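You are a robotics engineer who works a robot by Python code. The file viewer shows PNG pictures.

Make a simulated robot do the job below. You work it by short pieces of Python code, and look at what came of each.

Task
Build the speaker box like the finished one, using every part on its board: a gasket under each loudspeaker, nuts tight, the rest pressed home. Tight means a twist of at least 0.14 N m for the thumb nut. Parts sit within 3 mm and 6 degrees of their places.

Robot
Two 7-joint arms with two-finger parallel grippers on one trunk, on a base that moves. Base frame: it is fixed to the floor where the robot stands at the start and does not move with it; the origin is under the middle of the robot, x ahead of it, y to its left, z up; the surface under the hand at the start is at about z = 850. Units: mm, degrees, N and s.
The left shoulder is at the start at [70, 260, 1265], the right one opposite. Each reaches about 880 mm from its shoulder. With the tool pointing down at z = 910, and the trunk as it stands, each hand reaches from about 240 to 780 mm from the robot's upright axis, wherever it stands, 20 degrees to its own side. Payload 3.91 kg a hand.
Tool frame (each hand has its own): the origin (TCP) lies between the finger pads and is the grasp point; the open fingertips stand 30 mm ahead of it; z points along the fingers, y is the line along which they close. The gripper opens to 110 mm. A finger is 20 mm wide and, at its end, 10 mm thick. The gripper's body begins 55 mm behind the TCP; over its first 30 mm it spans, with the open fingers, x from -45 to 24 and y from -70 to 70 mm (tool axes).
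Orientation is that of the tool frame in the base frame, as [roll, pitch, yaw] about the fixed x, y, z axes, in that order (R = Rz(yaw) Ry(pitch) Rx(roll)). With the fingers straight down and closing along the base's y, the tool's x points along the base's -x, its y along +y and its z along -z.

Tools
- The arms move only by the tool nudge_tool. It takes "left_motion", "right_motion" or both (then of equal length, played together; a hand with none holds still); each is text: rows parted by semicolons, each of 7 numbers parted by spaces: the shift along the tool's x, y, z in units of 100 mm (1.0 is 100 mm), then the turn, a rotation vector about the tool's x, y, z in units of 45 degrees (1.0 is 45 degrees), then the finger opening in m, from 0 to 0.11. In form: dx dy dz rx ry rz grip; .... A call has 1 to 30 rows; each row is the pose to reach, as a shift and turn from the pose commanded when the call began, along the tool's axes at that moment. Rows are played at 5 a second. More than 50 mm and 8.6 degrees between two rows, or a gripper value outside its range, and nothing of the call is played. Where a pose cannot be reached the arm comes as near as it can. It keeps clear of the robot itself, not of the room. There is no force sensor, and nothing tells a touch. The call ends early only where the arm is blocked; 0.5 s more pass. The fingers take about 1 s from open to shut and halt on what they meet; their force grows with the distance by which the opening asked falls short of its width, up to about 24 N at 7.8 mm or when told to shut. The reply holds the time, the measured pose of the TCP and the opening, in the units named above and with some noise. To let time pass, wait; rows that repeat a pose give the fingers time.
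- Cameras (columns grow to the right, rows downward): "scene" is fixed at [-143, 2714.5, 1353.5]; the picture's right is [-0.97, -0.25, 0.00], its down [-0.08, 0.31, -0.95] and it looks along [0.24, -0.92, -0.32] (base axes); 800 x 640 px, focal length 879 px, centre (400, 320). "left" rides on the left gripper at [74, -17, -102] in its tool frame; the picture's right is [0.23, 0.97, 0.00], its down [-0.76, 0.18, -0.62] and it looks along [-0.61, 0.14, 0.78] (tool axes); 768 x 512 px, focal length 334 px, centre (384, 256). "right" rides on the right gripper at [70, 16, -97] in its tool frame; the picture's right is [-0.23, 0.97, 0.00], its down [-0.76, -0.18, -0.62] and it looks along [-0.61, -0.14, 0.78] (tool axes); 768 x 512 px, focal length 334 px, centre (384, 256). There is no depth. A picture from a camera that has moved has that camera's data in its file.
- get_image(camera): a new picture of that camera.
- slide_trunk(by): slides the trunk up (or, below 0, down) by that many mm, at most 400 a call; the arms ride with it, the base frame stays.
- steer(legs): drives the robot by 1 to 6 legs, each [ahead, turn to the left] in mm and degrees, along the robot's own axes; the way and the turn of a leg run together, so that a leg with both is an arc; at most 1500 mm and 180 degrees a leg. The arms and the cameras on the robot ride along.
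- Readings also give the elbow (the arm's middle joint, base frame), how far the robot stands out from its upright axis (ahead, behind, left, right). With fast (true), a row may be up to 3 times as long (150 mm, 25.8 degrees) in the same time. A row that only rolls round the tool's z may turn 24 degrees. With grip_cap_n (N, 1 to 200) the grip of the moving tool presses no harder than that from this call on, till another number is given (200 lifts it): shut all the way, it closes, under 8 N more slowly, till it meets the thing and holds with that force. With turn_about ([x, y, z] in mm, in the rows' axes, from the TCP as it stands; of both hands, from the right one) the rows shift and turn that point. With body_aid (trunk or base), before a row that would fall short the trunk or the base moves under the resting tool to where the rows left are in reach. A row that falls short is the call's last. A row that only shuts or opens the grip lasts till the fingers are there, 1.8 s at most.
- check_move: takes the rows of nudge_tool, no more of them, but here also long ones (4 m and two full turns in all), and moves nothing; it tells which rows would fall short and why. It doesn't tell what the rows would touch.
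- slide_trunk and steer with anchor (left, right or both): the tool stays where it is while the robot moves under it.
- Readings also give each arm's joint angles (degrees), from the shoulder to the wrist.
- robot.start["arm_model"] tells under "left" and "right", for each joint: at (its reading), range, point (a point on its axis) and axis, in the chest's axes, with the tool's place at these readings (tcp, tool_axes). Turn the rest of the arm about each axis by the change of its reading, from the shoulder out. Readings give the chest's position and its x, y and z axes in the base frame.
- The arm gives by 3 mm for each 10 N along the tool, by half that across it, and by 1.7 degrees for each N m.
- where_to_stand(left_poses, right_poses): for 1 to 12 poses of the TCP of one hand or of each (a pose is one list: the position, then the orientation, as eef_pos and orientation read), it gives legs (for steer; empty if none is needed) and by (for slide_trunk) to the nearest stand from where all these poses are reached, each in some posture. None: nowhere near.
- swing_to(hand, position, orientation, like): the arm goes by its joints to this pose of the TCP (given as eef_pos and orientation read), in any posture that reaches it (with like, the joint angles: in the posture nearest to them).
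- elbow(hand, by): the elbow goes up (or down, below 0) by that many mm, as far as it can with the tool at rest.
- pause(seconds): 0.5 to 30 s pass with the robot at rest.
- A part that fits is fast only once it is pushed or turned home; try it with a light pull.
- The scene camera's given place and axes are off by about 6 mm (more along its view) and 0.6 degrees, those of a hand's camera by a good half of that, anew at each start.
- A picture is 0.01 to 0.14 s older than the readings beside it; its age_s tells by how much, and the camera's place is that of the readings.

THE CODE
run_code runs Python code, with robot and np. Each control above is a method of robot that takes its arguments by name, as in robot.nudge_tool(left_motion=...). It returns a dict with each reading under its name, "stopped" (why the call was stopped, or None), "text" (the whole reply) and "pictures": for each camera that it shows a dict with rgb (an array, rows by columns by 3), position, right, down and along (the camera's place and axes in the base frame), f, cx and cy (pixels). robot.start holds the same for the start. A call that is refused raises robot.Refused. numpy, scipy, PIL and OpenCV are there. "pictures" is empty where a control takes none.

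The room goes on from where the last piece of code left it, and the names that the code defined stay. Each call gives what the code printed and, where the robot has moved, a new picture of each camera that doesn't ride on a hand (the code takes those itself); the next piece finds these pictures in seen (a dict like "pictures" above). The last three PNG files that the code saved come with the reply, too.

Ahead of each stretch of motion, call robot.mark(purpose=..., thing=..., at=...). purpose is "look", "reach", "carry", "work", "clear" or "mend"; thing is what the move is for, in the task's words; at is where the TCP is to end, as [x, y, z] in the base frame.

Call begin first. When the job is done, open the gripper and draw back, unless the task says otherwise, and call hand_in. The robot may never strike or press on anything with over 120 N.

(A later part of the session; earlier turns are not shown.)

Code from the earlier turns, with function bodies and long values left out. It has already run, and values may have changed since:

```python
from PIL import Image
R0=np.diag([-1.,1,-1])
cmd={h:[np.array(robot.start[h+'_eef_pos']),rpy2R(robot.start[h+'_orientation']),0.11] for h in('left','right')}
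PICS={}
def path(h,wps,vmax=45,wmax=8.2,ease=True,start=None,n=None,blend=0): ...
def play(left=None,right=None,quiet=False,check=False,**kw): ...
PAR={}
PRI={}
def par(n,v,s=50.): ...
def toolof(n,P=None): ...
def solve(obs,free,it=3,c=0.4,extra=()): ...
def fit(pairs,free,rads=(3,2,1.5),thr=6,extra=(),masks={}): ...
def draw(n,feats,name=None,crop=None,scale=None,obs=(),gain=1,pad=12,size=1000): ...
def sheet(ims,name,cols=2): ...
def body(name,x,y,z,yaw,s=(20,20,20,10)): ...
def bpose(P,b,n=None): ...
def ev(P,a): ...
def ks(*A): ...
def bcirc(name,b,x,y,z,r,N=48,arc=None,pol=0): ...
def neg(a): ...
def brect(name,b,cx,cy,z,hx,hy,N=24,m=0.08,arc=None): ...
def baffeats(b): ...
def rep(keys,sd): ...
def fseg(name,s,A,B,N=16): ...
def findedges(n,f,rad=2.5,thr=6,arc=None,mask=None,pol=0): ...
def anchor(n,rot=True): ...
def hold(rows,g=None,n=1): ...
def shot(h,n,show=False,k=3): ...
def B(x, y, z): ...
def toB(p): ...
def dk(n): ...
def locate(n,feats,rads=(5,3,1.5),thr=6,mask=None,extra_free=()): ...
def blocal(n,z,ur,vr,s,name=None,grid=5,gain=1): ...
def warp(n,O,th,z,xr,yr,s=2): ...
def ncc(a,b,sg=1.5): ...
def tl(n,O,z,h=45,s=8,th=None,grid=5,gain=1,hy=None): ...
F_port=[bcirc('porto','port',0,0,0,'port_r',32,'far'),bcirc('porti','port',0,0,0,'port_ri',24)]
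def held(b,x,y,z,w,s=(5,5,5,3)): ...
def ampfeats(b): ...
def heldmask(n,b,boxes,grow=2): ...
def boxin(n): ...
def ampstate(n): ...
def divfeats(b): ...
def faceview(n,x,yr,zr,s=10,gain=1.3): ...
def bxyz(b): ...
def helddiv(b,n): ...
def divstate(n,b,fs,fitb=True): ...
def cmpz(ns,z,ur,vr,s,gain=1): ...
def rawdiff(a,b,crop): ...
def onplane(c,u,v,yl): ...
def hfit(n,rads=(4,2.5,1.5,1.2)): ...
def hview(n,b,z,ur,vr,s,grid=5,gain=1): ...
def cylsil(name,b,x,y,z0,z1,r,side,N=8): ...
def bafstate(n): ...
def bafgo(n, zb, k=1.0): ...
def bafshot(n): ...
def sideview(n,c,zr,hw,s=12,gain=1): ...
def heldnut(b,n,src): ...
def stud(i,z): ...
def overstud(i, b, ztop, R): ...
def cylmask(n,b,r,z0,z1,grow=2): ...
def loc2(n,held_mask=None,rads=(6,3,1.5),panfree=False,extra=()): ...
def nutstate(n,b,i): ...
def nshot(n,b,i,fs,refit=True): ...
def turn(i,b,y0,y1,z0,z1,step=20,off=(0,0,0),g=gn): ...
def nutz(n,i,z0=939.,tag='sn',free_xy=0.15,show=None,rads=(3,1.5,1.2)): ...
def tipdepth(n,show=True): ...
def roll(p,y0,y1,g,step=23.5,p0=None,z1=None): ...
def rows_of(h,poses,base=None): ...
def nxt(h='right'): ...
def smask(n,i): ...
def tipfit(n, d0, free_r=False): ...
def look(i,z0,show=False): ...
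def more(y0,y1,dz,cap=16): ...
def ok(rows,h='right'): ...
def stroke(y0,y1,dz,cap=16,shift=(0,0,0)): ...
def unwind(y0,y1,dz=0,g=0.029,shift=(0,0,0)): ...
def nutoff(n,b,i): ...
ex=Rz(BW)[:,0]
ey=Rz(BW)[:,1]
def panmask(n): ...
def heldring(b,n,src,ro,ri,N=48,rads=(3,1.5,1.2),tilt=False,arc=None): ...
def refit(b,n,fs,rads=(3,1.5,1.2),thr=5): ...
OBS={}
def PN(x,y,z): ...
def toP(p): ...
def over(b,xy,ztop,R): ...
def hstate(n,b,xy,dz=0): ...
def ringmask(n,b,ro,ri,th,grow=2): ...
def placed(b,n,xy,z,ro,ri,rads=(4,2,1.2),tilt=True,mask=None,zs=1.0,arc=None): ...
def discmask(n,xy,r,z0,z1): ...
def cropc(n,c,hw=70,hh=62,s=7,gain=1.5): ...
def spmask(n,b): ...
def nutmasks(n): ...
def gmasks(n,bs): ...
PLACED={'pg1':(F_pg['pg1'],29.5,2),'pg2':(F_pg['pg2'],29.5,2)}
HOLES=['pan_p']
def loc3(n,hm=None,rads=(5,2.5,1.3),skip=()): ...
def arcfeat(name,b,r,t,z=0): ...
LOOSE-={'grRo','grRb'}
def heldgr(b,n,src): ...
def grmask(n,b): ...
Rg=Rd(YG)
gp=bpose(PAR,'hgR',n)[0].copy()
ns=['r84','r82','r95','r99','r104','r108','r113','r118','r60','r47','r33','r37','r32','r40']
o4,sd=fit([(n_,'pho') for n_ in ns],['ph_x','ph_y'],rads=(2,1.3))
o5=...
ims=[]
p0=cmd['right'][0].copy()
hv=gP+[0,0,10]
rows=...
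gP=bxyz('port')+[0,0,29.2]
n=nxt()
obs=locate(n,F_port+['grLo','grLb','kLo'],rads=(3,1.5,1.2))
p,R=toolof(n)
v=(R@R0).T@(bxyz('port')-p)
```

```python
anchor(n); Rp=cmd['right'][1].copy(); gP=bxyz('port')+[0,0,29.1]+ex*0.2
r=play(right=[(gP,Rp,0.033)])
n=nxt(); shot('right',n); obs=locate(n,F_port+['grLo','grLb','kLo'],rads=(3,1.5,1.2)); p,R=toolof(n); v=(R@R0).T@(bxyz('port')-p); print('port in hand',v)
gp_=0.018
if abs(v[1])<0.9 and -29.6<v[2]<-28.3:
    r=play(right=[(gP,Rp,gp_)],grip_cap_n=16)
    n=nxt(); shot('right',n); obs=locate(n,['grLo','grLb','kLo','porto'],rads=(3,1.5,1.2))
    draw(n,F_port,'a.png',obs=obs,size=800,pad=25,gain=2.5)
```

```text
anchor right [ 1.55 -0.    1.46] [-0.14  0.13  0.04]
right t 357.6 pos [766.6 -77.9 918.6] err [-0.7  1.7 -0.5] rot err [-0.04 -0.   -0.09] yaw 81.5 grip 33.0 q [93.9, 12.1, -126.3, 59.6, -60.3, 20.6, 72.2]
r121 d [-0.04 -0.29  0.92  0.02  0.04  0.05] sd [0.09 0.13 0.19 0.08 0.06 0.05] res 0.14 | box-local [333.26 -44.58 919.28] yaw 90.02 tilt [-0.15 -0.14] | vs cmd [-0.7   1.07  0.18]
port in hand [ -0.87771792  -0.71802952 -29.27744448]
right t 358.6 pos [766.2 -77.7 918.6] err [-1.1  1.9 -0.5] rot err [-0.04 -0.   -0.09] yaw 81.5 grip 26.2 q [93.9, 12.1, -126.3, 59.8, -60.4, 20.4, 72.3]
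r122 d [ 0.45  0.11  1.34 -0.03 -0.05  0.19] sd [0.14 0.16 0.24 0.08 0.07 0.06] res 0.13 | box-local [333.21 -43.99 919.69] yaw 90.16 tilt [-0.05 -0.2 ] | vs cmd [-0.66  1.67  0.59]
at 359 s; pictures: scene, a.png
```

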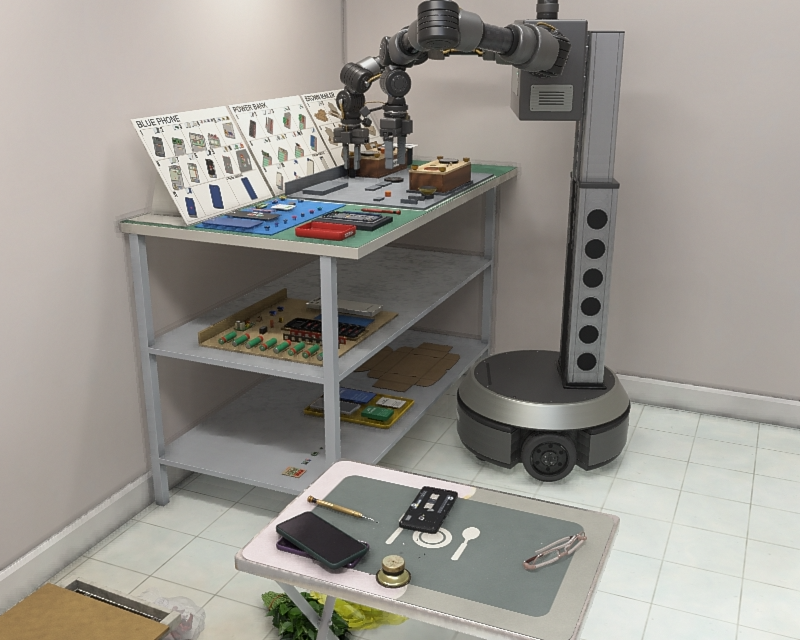

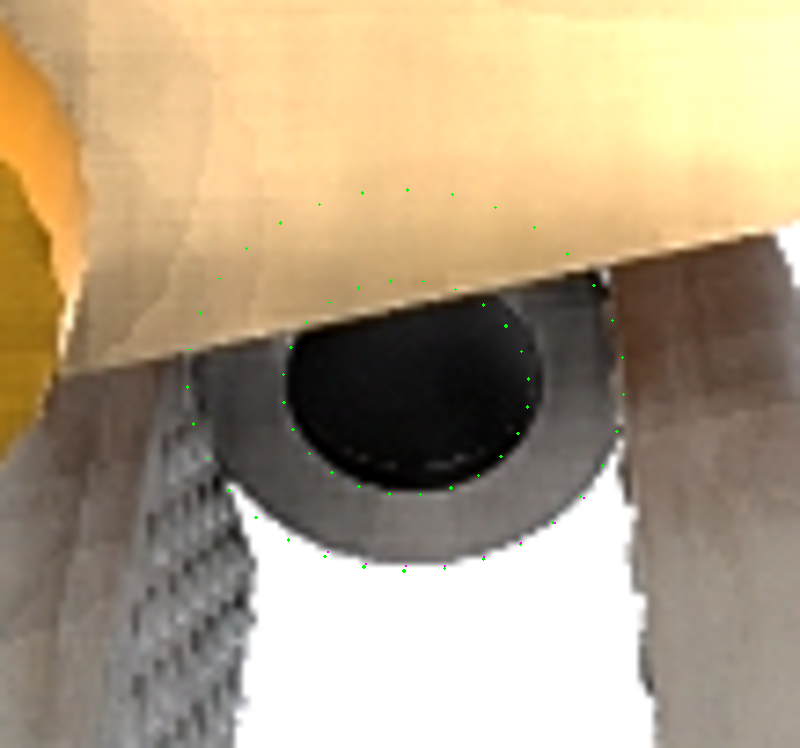

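```python
LOOSE-={'porto','porti'}
held('hp',-1.1,0,-29.3,0,s=(1.5,0.5,0.4,1)); par('hp_rx',0,1); par('hp_ry',0,3); par('p_rt',10.0,0.2); par('p_h',33.0,0.5)
fsP=[bcirc('hpo','hp',0,0,0,'port_r',40,'far'),bcirc('hpi','hp',0,0,0,'port_ri',32),bcirc('hpb','hp',0,0,'-p_h','p_rt',40,'near')]
anchor('r121'); pg=cmd['right'][0].copy(); TP=np.array([26.05,0.03])
tg=over('hp',TP,963,Rg)
rows=path('right',[(pg+[0,0,45]+ey*1.5,Rg,gp_),(pg+(tg-pg)*[0.2,0.3,0]+[0,0,82],Rg,gp_),(tg+[25,-4,11],Rg,gp_),(tg,Rg,gp_)],vmax=30,blend=0.7)
for p,R,g in rows: print(np.round(toB(p),0),end='; ')
ok(rows)
robot.mark(purpose='carry',thing='port tube',at=(tg-[0,0,35]).tolist())
r=play(right=rows)
def pmask(n): return cylmask(n,'hp',14.3,-3,0)|cylmask(n,'hp',11,-33.5,0)
n=nxt(); shot('right',n,show=True); obs=loc3(n,pmask(n)); refit('hp',n,fsP,rads=(4,2,1.3),thr=4); e=hstate(n,'hp',TP,-33)
draw(n,fsP+['pho'],'a.png',obs=OBS[n],size=900,pad=20,gain=1.8)
```

```text
anchor right [-0.7   1.07  0.18] [ 0.01  0.02 -0.01]
[333. -44. 934.]; [329. -42. 961.]; [310. -37. 978.]; [285. -30. 993.]; [ 258.  -25. 1001.]; [ 229.  -21. 1002.]; [ 200.  -18. 1002.]; [ 171.  -14. 1002.]; [ 142.  -11. 1002.]; [ 113.   -7. 1003.]; [  84.   -3. 1003.]; [  55.   -0. 1001.]; [ 36.   1. 996.]; [ 26.   1. 992.]; right t 362.0 pos [469.9  13.  992.4] err [0.2 1.3 0.1] rot err [-0.1   0.01 -0.05] yaw 81.5 grip 26.2 q [103.0, 6.3, -109.2, 125.3, -68.3, 0.6, 137.4]
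r123 d [-0.88  0.85  0.64 -0.15  0.04  0.  ] sd [0.05 0.08 0.07] res 0.21 | pan-local [25.62  2.6 ] z 992.84 yaw 81.50 tilt [-0.02 -0.3 ] | vs cmd [-0.2   1.52  0.54]
   res 0.28 n=61 hp_x -1.96(0.21), hp_y -0.07(0.09), hp_z -29.41(0.31), hp_rx -0.58(0.25), hp_ry -1.66(0.26)
   hp off [0.01 1.25] top above panel 38.30 tilt [-0.8  -1.26]
at 362 s; pictures: scene, r123.png, a.png
```

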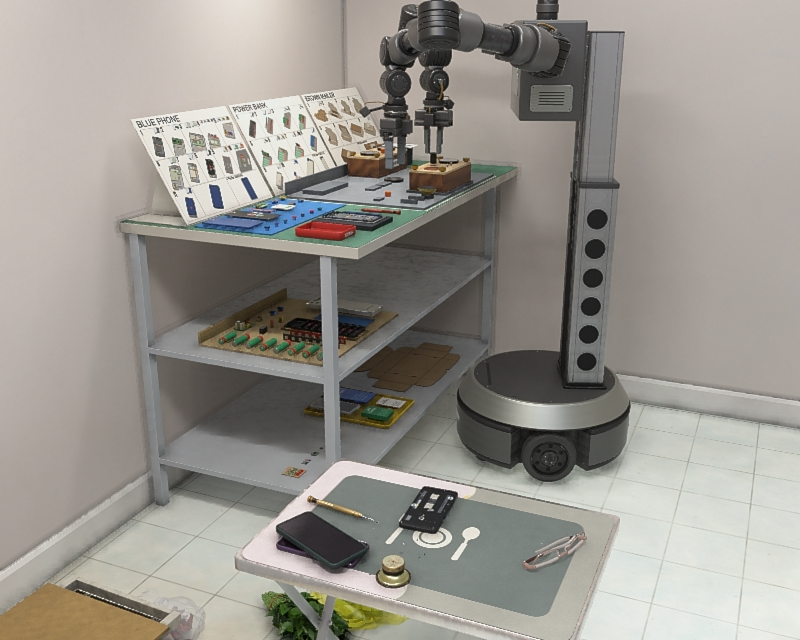

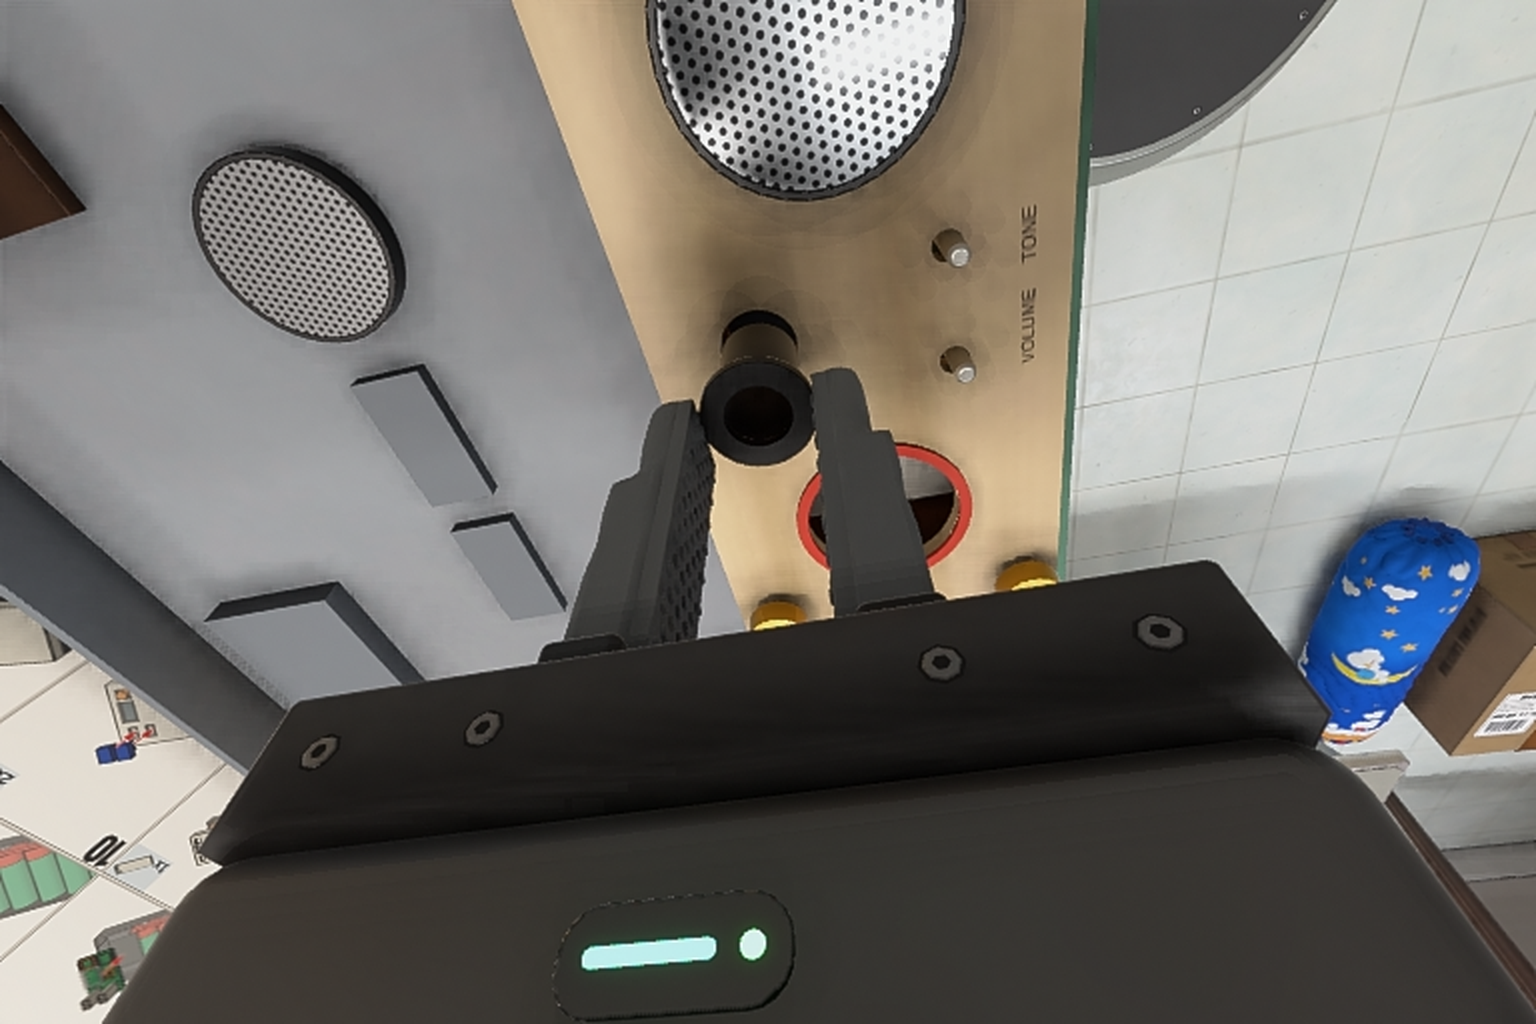

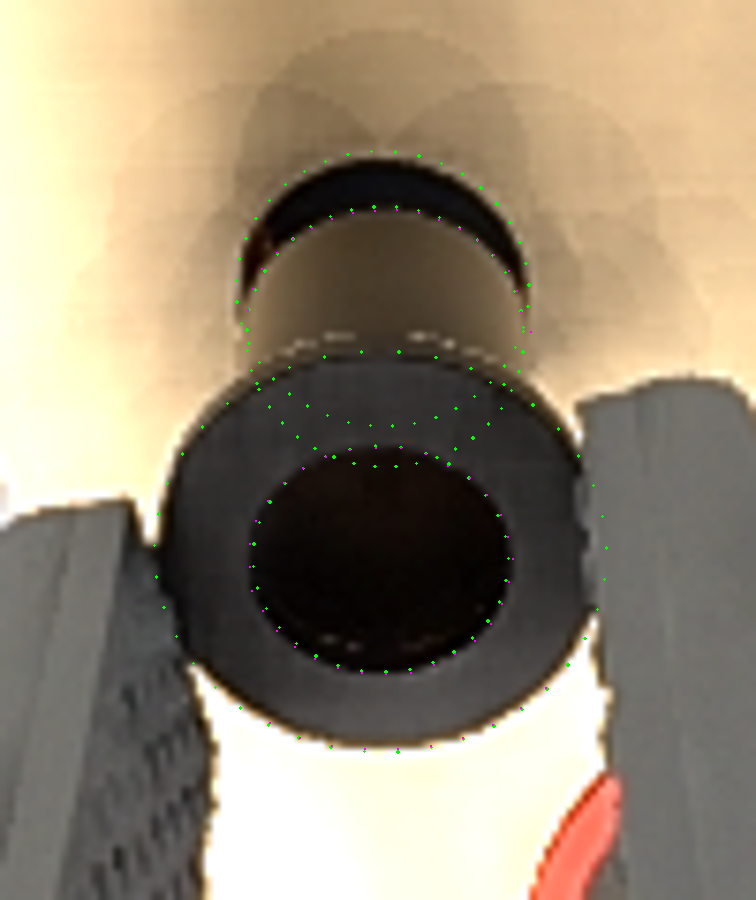

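```python
def loc4(n,hm,free_b=(),extra=(),rads=(2,1.3)):
    obs=OBS[n] if False else None
    loc3(n,hm)
    base=OBS[n]
    for rad in rads:
        ex_=[o for o in(findedges(n,f,rad,6,mask=hm) for f in extra) if o]
        obs=[o for o in(findedges(n,o['f'],rad,6,mask=None) for o in []) if o]+base+ex_
        sd=solve(obs,dk(n)+[b+'_'+k for b in free_b for k in'xyz'],it=3,c=0.35)
    p,R=toolof(n); print('  ->',np.round(toP(p)[:2],2),'z %.2f'%p[2],[np.round(toP(bxyz(b)),2) for b in free_b]); OBS[n]=obs
loc4(n,pmask(n),free_b=['pgR'],extra=['pho','shRt','shLt'])
e=hstate(n,'hp',TP,-33)
def relhole(n):
    x0,y0=PAR['ph_x'],PAR['ph_y']; o4,sd=fit([(n,'pho')],['ph_x','ph_y'],rads=(2,1.3),masks={n:pmask(n)}); h=toP(bxyz('ph'))[:2]; PAR['ph_x'],PAR['ph_y']=x0,y0; print('   hole seen at',np.round(h,2)); return h
h=relhole(n)
anchor(n); e=hstate(n,'hp',(h+TP)/2,-33)
p=cmd['right'][0]+np.r_[-e,-4.6]; Rp=cmd['right'][1].copy()
r=play(right=path('right',[(p,Rp,gp_)],n=2))
n=nxt(); shot('right',n); loc4(n,pmask(n),extra=['shRt','shLt']); refit('hp',n,fsP,rads=(2,1.3),thr=4); e=hstate(n,'hp',TP,-33)
draw(n,fsP+['pho'],'a.png',obs=OBS[n],size=900,pad=20,gain=1.8)
```

```text
r123 d [-0.89  0.84  0.64 -0.15  0.04  0.  ] sd [0.05 0.08 0.07] res 0.22 | pan-local [25.61  2.59] z 992.84 yaw 81.50 tilt [-0.01 -0.3 ] | vs cmd [-0.21  1.51  0.54]
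  -> [25.32  1.82] z 992.59 [array([  0.19, -67.69,   8.02])]
   hp off [-0.12  0.84] top above panel 38.04 tilt [-1.01 -1.57]
   hole seen at [26.06  0.11]
anchor right [-0.61  0.8   0.29] [ 0.01 -0.19 -0.08]
   hp off [-0.13  0.8 ] top above panel 38.04 tilt [-1.01 -1.57]
right t 362.7 pos [470.3  12.6 987.3] err [ 1.2  1.  -0.7] rot err [-0.11  0.2   0.03] yaw 81.5 grip 26.2 q [102.3, 6.4, -109.7, 125.0, -68.2, -0.1, 137.0]
r124 d [-0.46 -0.54  0.41  0.11 -0.13 -0.04] sd [0.04 0.06 0.07] res 0.12 | pan-local [26.2   1.21] z 987.51 yaw 81.44 tilt [0.13 0.05] | vs cmd [ 0.77  0.07 -0.48]
  -> [26.21  1.21] z 987.48 []
   res 0.27 n=60 hp_x -1.96(0.20), hp_y -0.11(0.10), hp_z -29.44(0.31), hp_rx -0.08(0.24), hp_ry -1.91(0.27)
   hp off [0.46 0.4 ] top above panel 32.90 tilt [-0.5  -1.93]
at 363 s; pictures: scene, a.png
```

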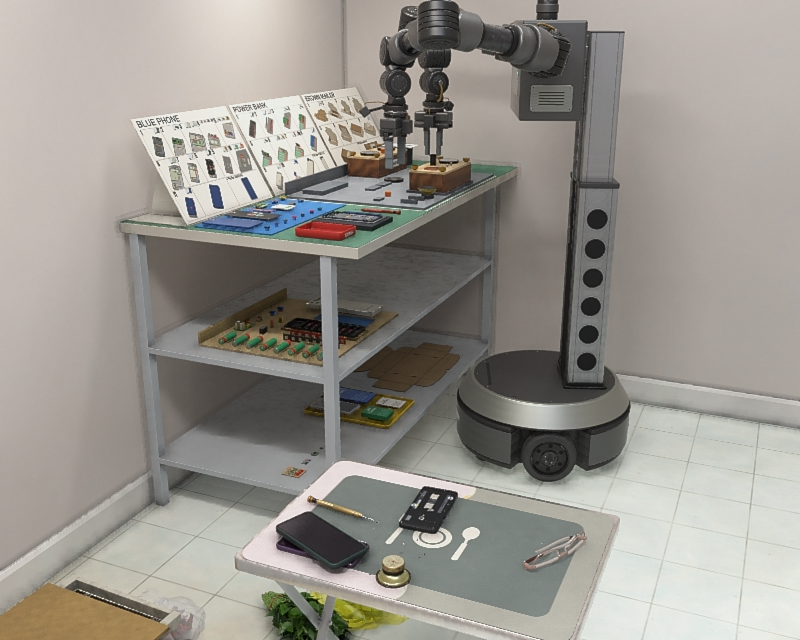

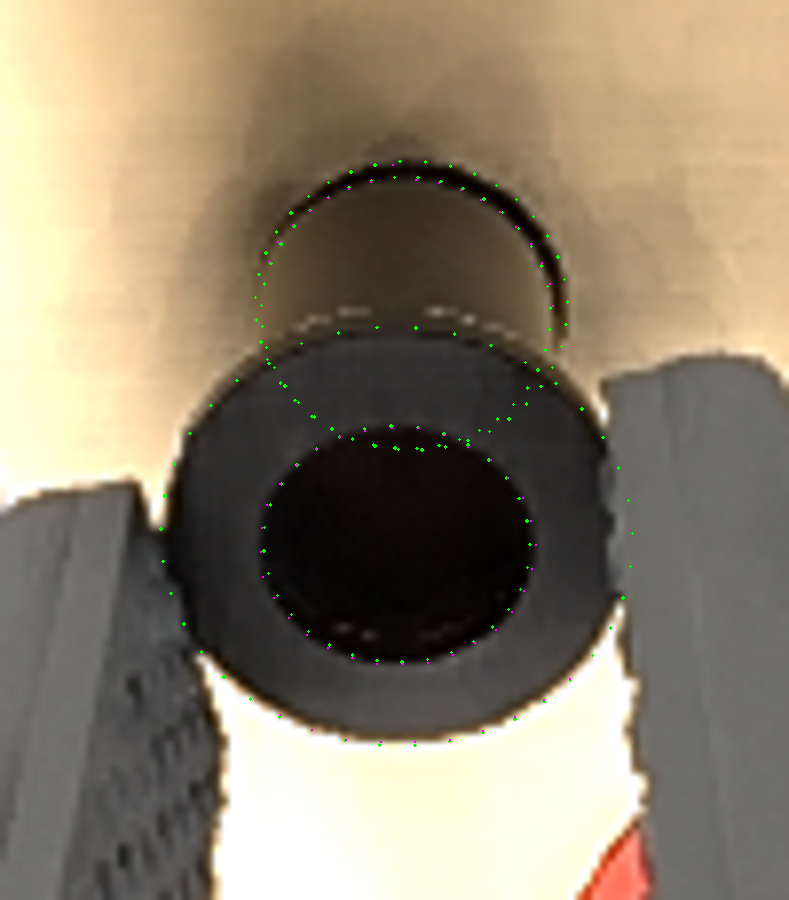

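```python
p=cmd['right'][0]+[-0.4,-0.2,0]
r=play(right=[(p+[0,0,-1],Rp,gp_),(p+[0,0,-4],Rp,gp_)])
fsP2=fsP[:2]
n=nxt(); shot('right',n); loc4(n,pmask(n),extra=['shRt','shLt']); PRI['hp_ry']=(PAR['hp_ry'],0.5); PRI['hp_rx']=(PAR['hp_rx'],0.3); refit('hp',n,fsP2,rads=(2,1.3),thr=4); e=hstate(n,'hp',TP,-29)
zt=bpose(PAR,'hp',n)[0][2]-PAR['pan_z']
if zt<30.0 and abs(PAR['hp_z']+29.4)<0.6:
    p=cmd['right'][0].copy(); q=p+np.r_[-hstate(n,'hp',TP,0)*0.8,-(zt-5.5)]
    r=play(right=path('right',[(q,Rp,gp_)],vmax=8))
    n=nxt(); shot('right',n); loc4(n,pmask(n),extra=['shRt','shLt']); PRI['hp_ry']=(-1,1.5); refit('hp',n,fsP2,rads=(2,1.3),thr=4); e=hstate(n,'hp',TP,-3)
draw(n,fsP2+['pho'],'a.png',obs=OBS[n],size=800,pad=20,gain=1.8)
```

```text
right t 363.4 pos [469.   11.3 984.1] err [ 0.3 -0.1  0.1] rot err [-0.03  0.09 -0.07] yaw 81.4 grip 26.2 q [101.9, 6.3, -109.9, 125.2, -68.2, -0.8, 137.2]
r125 d [-0.56  0.17  0.42  0.13 -0.12  0.03] sd [0.04 0.06 0.06] res 0.13 | pan-local [25.15  0.33] z 984.18 yaw 81.42 tilt [0.22 0.14] | vs cmd [ 0.   -0.44  0.19]
  -> [25.16  0.33] z 984.15 []
   res 0.37 n=42 hp_x -1.85(0.25), hp_y -0.03(0.10), hp_z -29.24(0.38), hp_rx -0.13(0.29), hp_ry -1.89(0.46)
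   hp off [-0.58 -0.42] top above panel 29.76 tilt [-0.64 -1.99]
   hp off [-0.75 -1.46] top above panel 29.76 tilt [-0.64 -1.99]
right t 364.6 pos [469.7  12.7 960.2] err [0.2 0.2 0.5] rot err [-0.13  0.1  -0.07] yaw 81.4 grip 26.2 q [99.2, 5.4, -112.7, 123.2, -66.9, -3.8, 135.7]
r126 d [-0.55 -0.61  1.05  0.19 -0.07 -0.01] sd [0.03 0.05 0.07] res 0.14 | pan-local [25.48  1.6 ] z 960.36 yaw 81.44 tilt [0.15 0.04] | vs cmd [-0.25 -0.29  0.63]
  -> [25.49  1.61] z 960.33 []
   res 0.36 n=41 hp_x -1.58(0.27), hp_y -0.19(0.11), hp_z -29.22(0.38), hp_rx -0.11(0.30), hp_ry -0.77(1.01)
   hp off [-0.27  0.08] top above panel 5.97 tilt [-0.38 -0.79]
at 365 s; pictures: scene, a.png
```

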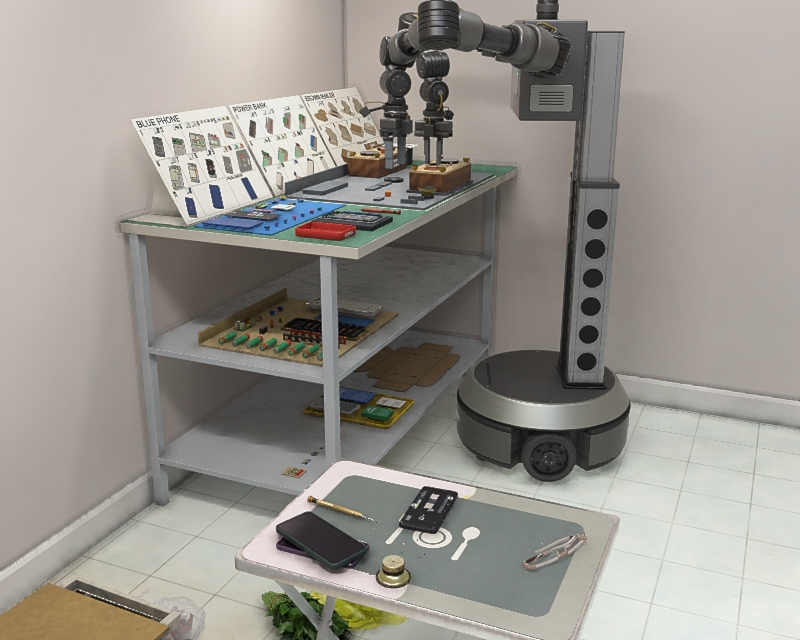

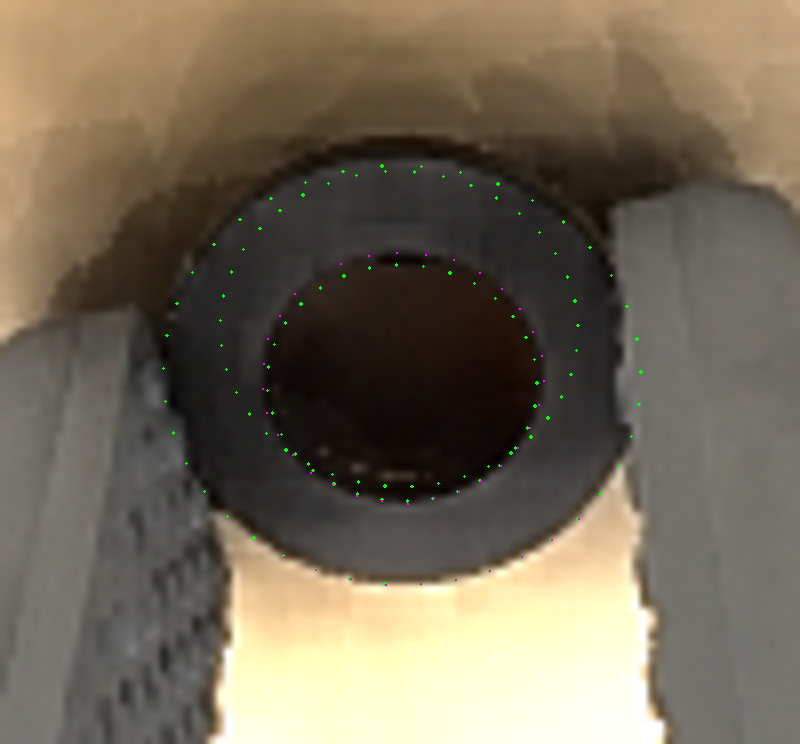

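```python
ims=[]
for n_ in['r124','r125','r126']:
    PRI['hp_ry']=(-2,8); PRI['hp_rx']=(0,1); PRI['hp_x']=(-1.9,1); PRI['hp_z']=(-29.3,0.6)
    fb=bcirc('hpf','hp',0,0,-2.5,'port_r',40,'near')
    refit('hp',n_,fsP2+[fb],rads=(3,2,1.5),thr=4); hstate(n_,'hp',TP,-3)
    ims.append(draw(n_,fsP2+[fb],obs=OBS[n_],size=640,pad=8,gain=2.2))
sheet(ims,'a.png',3)
```

```text
res 0.28 n=52 hp_x -2.05(0.26), hp_y 0.00(0.09), hp_z -29.03(0.49), hp_rx -0.44(0.70), hp_ry 0.03(0.77)
   hp off [ 0.26 -0.83] top above panel 33.31 tilt [-0.57  0.04]
   res 0.33 n=54 hp_x -1.75(0.27), hp_y 0.04(0.10), hp_z -29.29(0.50), hp_rx -0.80(0.76), hp_ry -1.29(0.93)
   hp off [-0.77 -1.28] top above panel 29.72 tilt [-1.2  -1.29]
   res 0.37 n=53 hp_x -2.06(0.29), hp_y 0.02(0.12), hp_z -29.04(0.53), hp_rx -0.58(0.83), hp_ry -3.41(0.85)
   hp off [-0.45 -0.26] top above panel 6.14 tilt [-1.24 -3.33]
at 365 s; pictures: a.png
```

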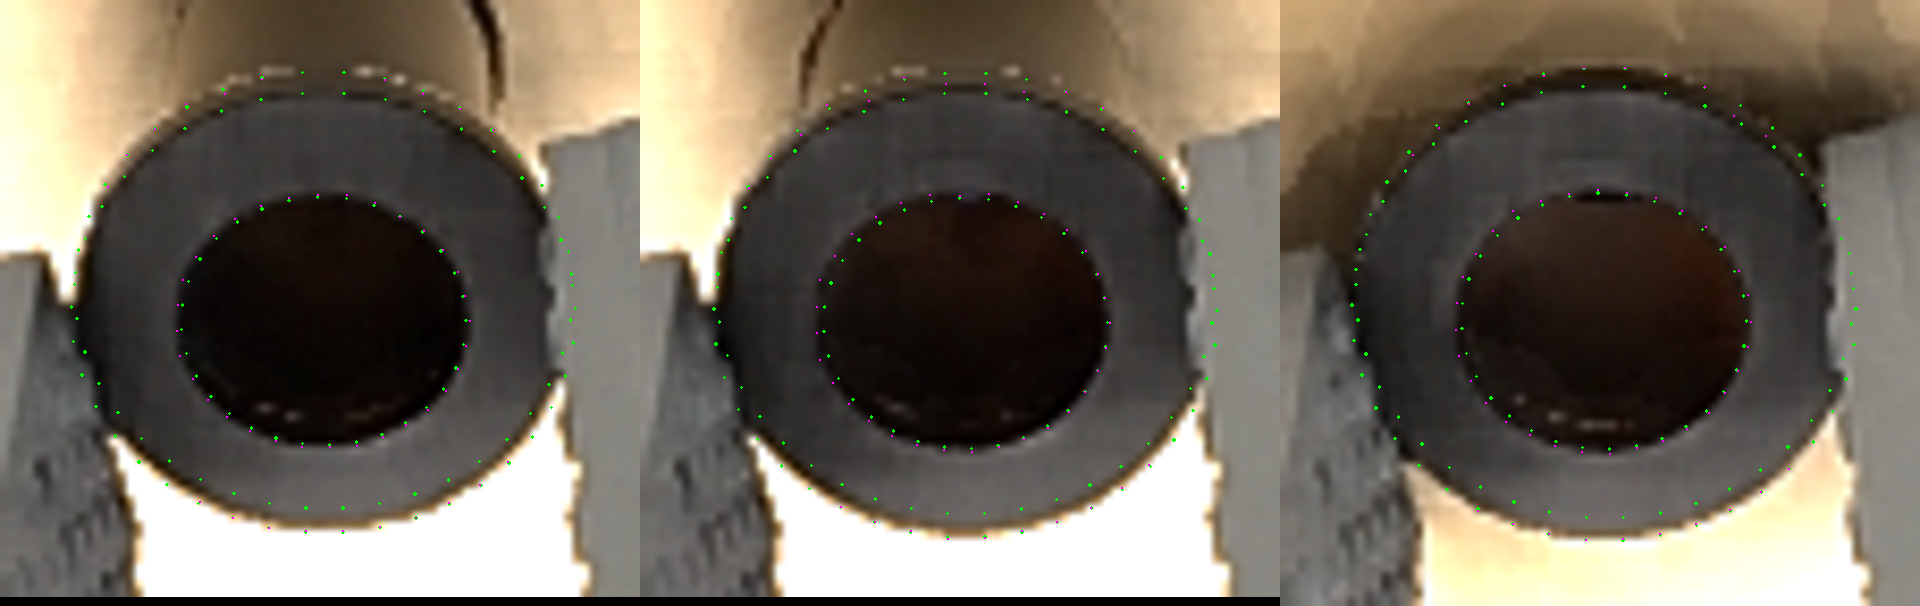

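```python
p=cmd['right'][0]+[0.25,0.15,0]
robot.mark(purpose='work',thing='port tube',at=(p-[0,0,3.5]).tolist())
r=play(right=[(p+[0,0,-2],Rp,gp_),(p+[0,0,-4.2],Rp,gp_)],grip_cap_n=200)
def pshot():
    n=nxt(); shot('right',n); loc4(n,pmask(n),extra=['shRt','shLt']); PRI['hp_ry']=(-1,8); PRI['hp_z']=(PAR['hp_z'],1.0); refit('hp',n,fsP2+[fb],rads=(3,2,1.5),thr=4); hstate(n,'hp',TP,-3); return n,draw(n,fsP2+[fb],obs=OBS[n],size=640,pad=8,gain=2.2)
n,a=pshot()
r=play(right=[(p+[0,0,-7],Rp,gp_),(p+[0,0,-9.3],Rp,gp_),(p+[0,0,-9.3],Rp,gp_)])
n,b=pshot(); sheet([a,b],'a.png')
```

```text
right t 365.3 pos [469.2  11.5 957.1] err [-0.5 -1.1  1.6] rot err [-0.14  0.01  0.03] yaw 81.5 grip 26.0 q [98.8, 5.3, -112.9, 122.8, -66.9, -4.1, 135.4]
r127 d [-0.95  0.45  0.21  0.15 -0.02 -0.05] sd [0.03 0.05 0.07] res 0.14 | pan-local [25.68  1.57] z 957.17 yaw 81.42 tilt [ 0.17 -0.03] | vs cmd [-0.31 -0.51  1.64]
  -> [25.69  1.58] z 957.12 []
   res 0.29 n=54 hp_x -2.34(0.34), hp_y 0.00(0.12), hp_z -28.39(0.67), hp_rx -0.24(0.72), hp_ry -1.54(0.93)
   hp off [-0.24 -0.71] top above panel 3.59 tilt [-0.64 -1.47]
right t 366.0 pos [470.3  13.5 956.8] err [0.6 0.9 6.4] rot err [-0.04 -0.01  0.03] yaw 81.5 grip 26.1 q [98.6, 5.4, -112.9, 122.6, -66.8, -4.3, 135.1]
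r128 d [-1.17 -0.29  0.49  0.14 -0.09 -0.02] sd [0.03 0.05 0.07] res 0.15 | pan-local [25.82  2.03] z 956.39 yaw 81.42 tilt [0.24 0.12] | vs cmd [-0.1  -0.07  5.96]
  -> [25.83  2.04] z 956.36 []
   res 0.25 n=54 hp_x -2.34(0.36), hp_y 0.10(0.12), hp_z -27.70(0.68), hp_rx -0.23(0.68), hp_ry -0.17(0.86)
   hp off [-0.18 -0.24] top above panel 3.51 tilt [-0.51 -0.25]
at 366 s; pictures: scene, a.png
```

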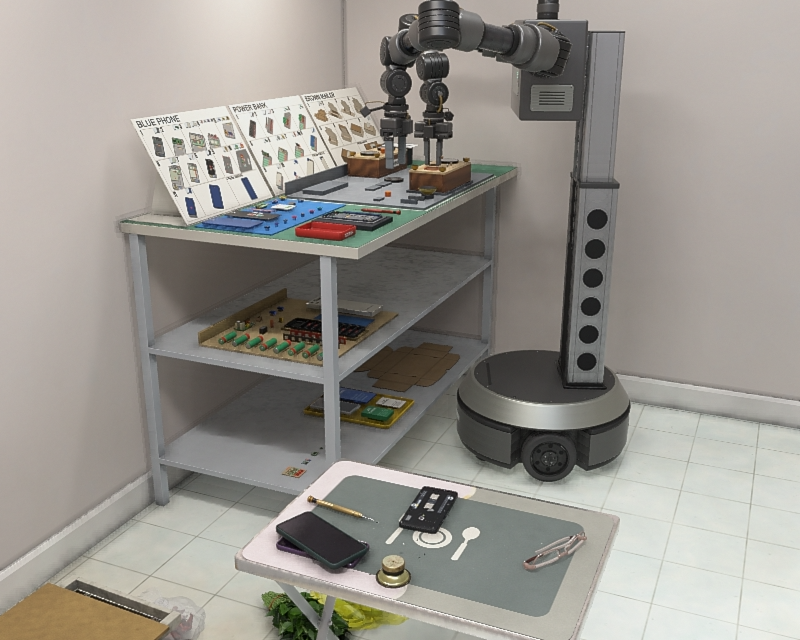

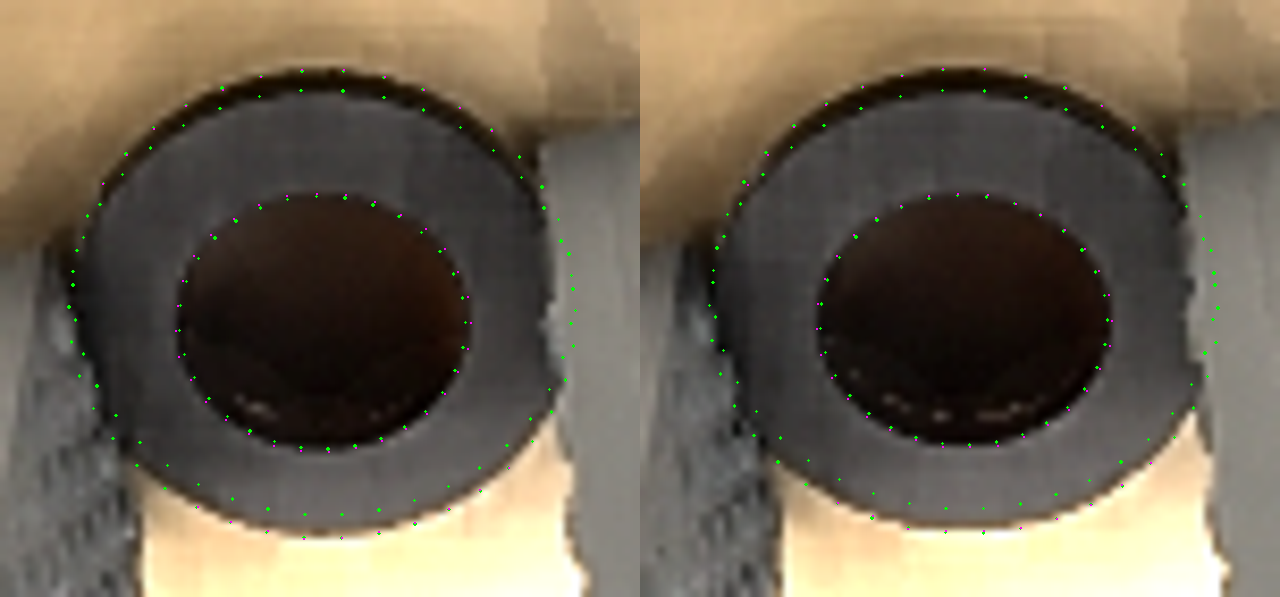

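```python
pn=p.copy(); pn[2]=956.6
r=play(right=[(pn+[0,0,-3],Rp,gp_),(pn,Rp,gp_)])
na,a=pshot()
r=play(right=[(pn,Rp,0.021),(pn,Rp,0.021),(pn+[0,0,1.2],Rp,0.021),(pn+[0,0,2.4],Rp,0.021)],grip_cap_n=2)
n,b=pshot(); sheet([cropc(na,PN(*TP,927.6),42,40,9,1.8),cropc(n,PN(*TP,927.6),42,40,9,1.8)],'a.png')
```

```text
right t 366.6 pos [470.4  13.5 956.8] err [0.7 0.9 0.2] rot err [-0.03  0.09 -0.07] yaw 81.4 grip 25.9 q [98.7, 5.5, -112.8, 122.8, -66.8, -4.3, 135.3]
r129 d [-0.82 -0.27 -0.16  0.16 -0.04  0.  ] sd [0.03 0.05 0.07] res 0.14 | pan-local [25.91  2.01] z 956.22 yaw 81.43 tilt [0.13 0.13] | vs cmd [-0.01 -0.11 -0.38]
  -> [25.93  2.01] z 956.21 []
   res 0.23 n=54 hp_x -2.39(0.36), hp_y 0.11(0.12), hp_z -27.34(0.67), hp_rx -0.27(0.69), hp_ry 0.11(0.86)
   hp off [-0.15 -0.33] top above panel 3.72 tilt [-0.38  0.01]
right t 368.2 pos [469.6  11.3 958.5] err [-0.1 -1.3 -0.5] rot err [ 0.1   0.27 -0.07] yaw 81.4 grip 26.5 q [98.9, 5.6, -112.7, 123.1, -66.9, -4.1, 135.5]
r130 d [-0.56  0.48  0.54  0.07 -0.15 -0.02] sd [0.03 0.05 0.07] res 0.13 | pan-local [25.94  1.07] z 958.40 yaw 81.34 tilt [0.1  0.15] | vs cmd [-0.12 -1.04 -0.6 ]
  -> [25.96  1.08] z 958.38 []
   res 0.19 n=55 hp_x -2.33(0.35), hp_y 0.35(0.11), hp_z -27.85(0.66), hp_rx -0.44(0.67), hp_ry 1.86(0.78)
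   hp off [-0.38 -1.29] top above panel 5.39 tilt [-0.26  1.75]
at 368 s; pictures: scene, a.png
```

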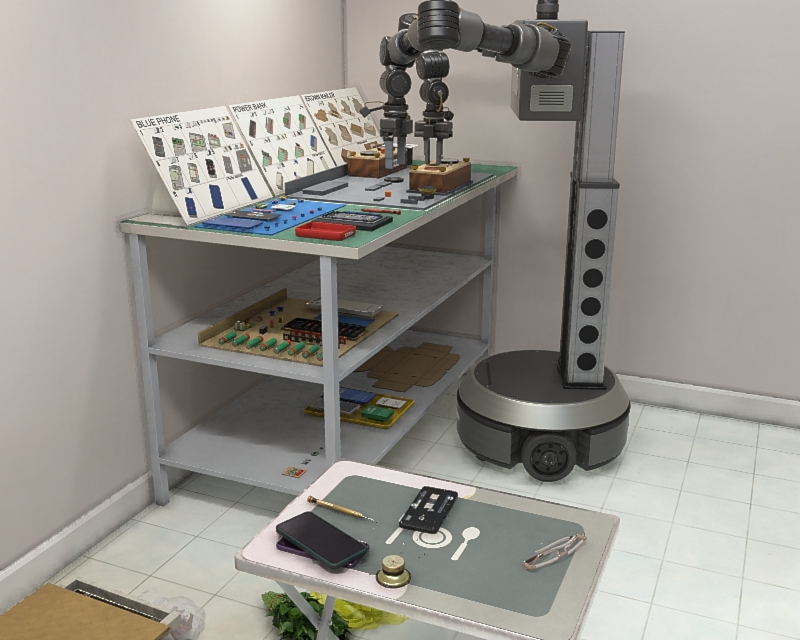

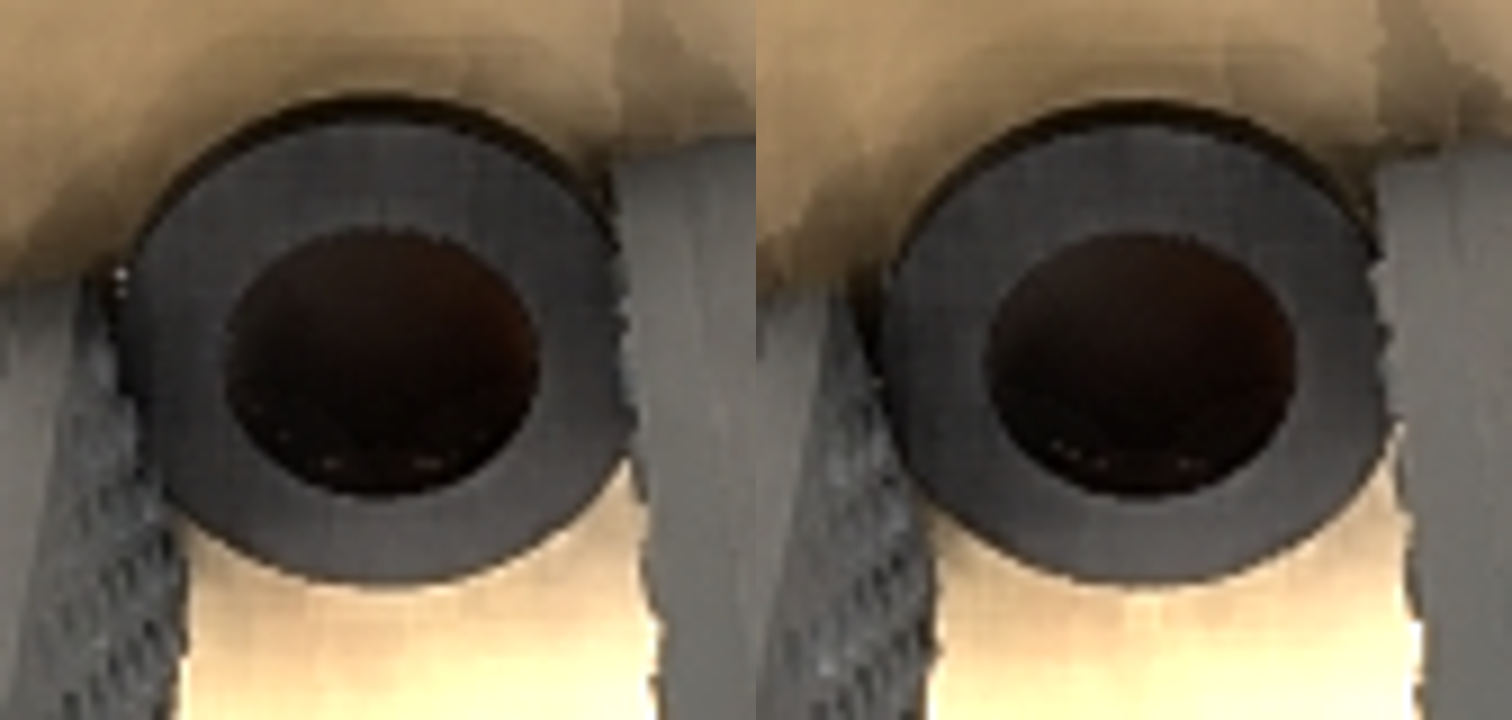

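```python
r=play(right=[(pn+[0,0.5,3.7],Rp,0.021),(pn+[0,0.8,5.0],Rp,0.021)])
PAR['hp_z']=-29.5
nb=n; n,b=pshot(); sheet([cropc(nb,PN(*TP,927.6),42,40,9,1.8),cropc(n,PN(*TP,927.6),42,40,9,1.8)],'a.png')
```

```text
right t 369.7 pos [469.   13.4 960.7] err [-0.7 -0.  -0.9] rot err [ 0.1   0.27 -0.07] yaw 81.4 grip 21.7 q [99.1, 5.5, -112.4, 123.1, -67.0, -3.8, 135.7]
r131 d [ 0.04 -0.52 -0.02  0.09 -0.12 -0.08] sd [0.03 0.05 0.07] res 0.15 | pan-local [25.72  2.65] z 960.54 yaw 81.32 tilt [0.12 0.14] | vs cmd [-0.1  -0.24 -1.06]
  -> [25.74  2.66] z 960.50 []
   res 0.18 n=49 hp_x -3.74(0.35), hp_y 0.09(0.11), hp_z -30.19(0.69), hp_rx -0.42(0.71), hp_ry 1.79(0.85)
   hp off [-0.32 -1.11] top above panel 5.16 tilt [-0.27  1.69]
at 370 s; pictures: scene, a.png
```

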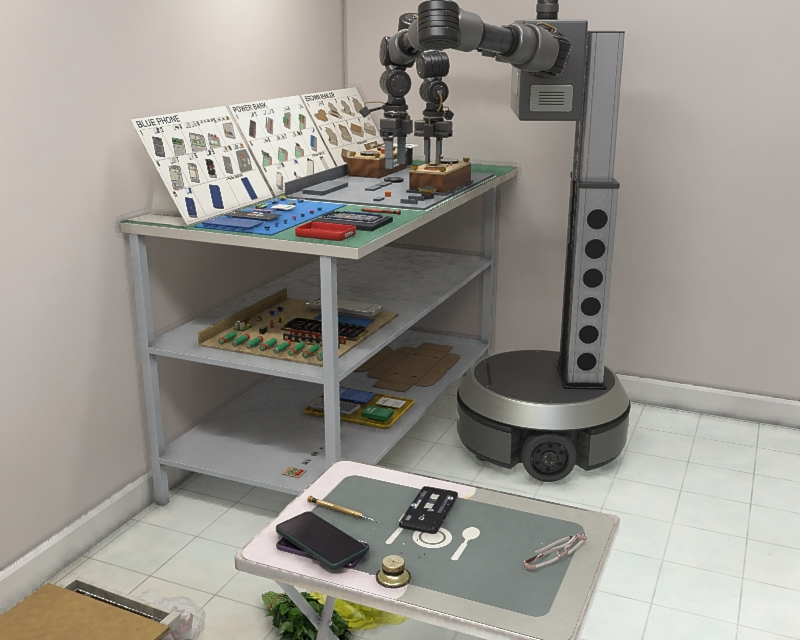

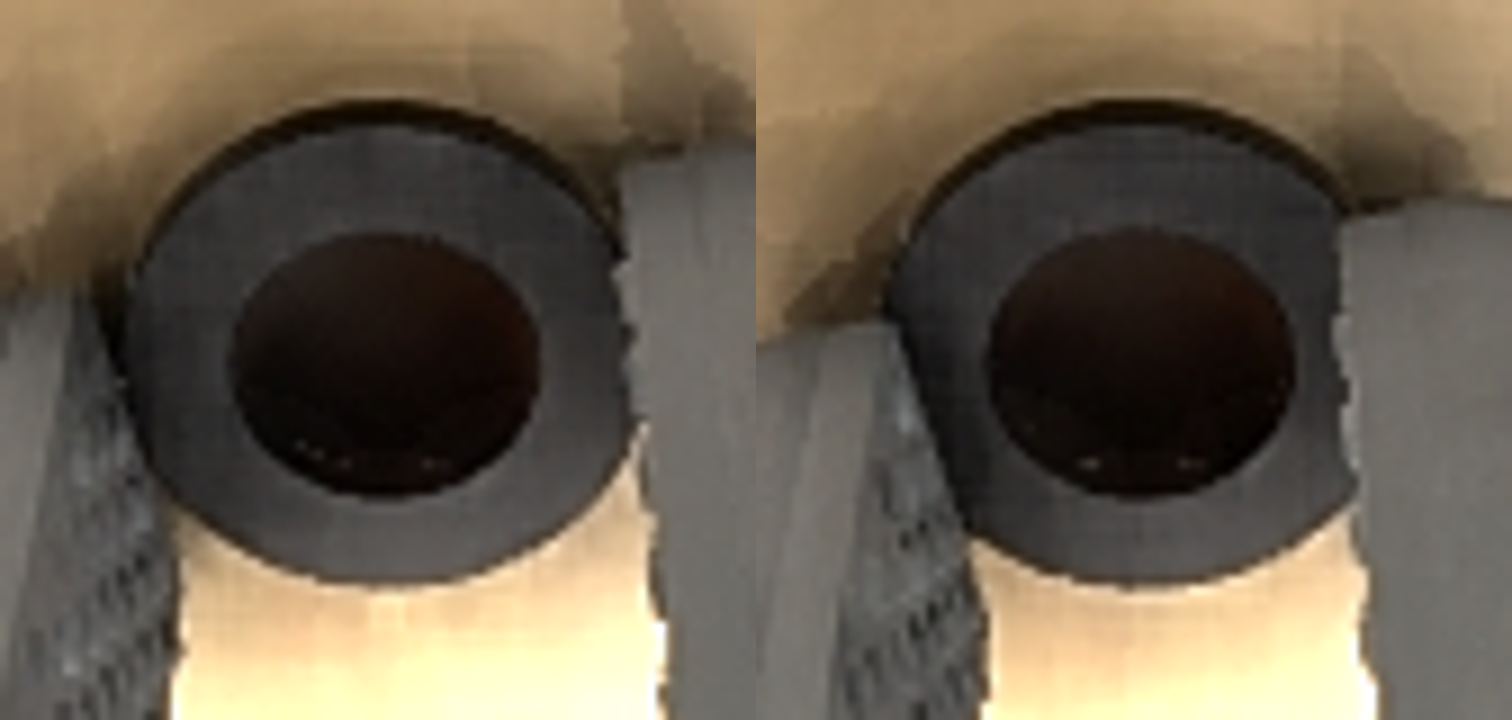

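```python
print(pn,Rp,toP(pn),PAR['pan_z'])
print(list(LOOSE),list(PLACED),HOLES)
Image.fromarray(PICS['r131']['rgb']).resize((1536,1024),Image.BICUBIC).save('a.png')
```

```text
[469.71480543  12.64904523 956.6       ] [[-0.14838873 -0.98892362  0.0032946 ]
 [-0.98892886  0.14839024  0.00021835]
 [-0.00070482 -0.00322572 -0.99999455]] [25.90415969  2.11855008 31.45976304] 925.1402369610489
['s1o', 's1i', 'kLo', 'kRo', 'grLb', 'grLo'] ['pg1', 'pgR'] ['pan_p']
at 370 s; pictures: a.png
```

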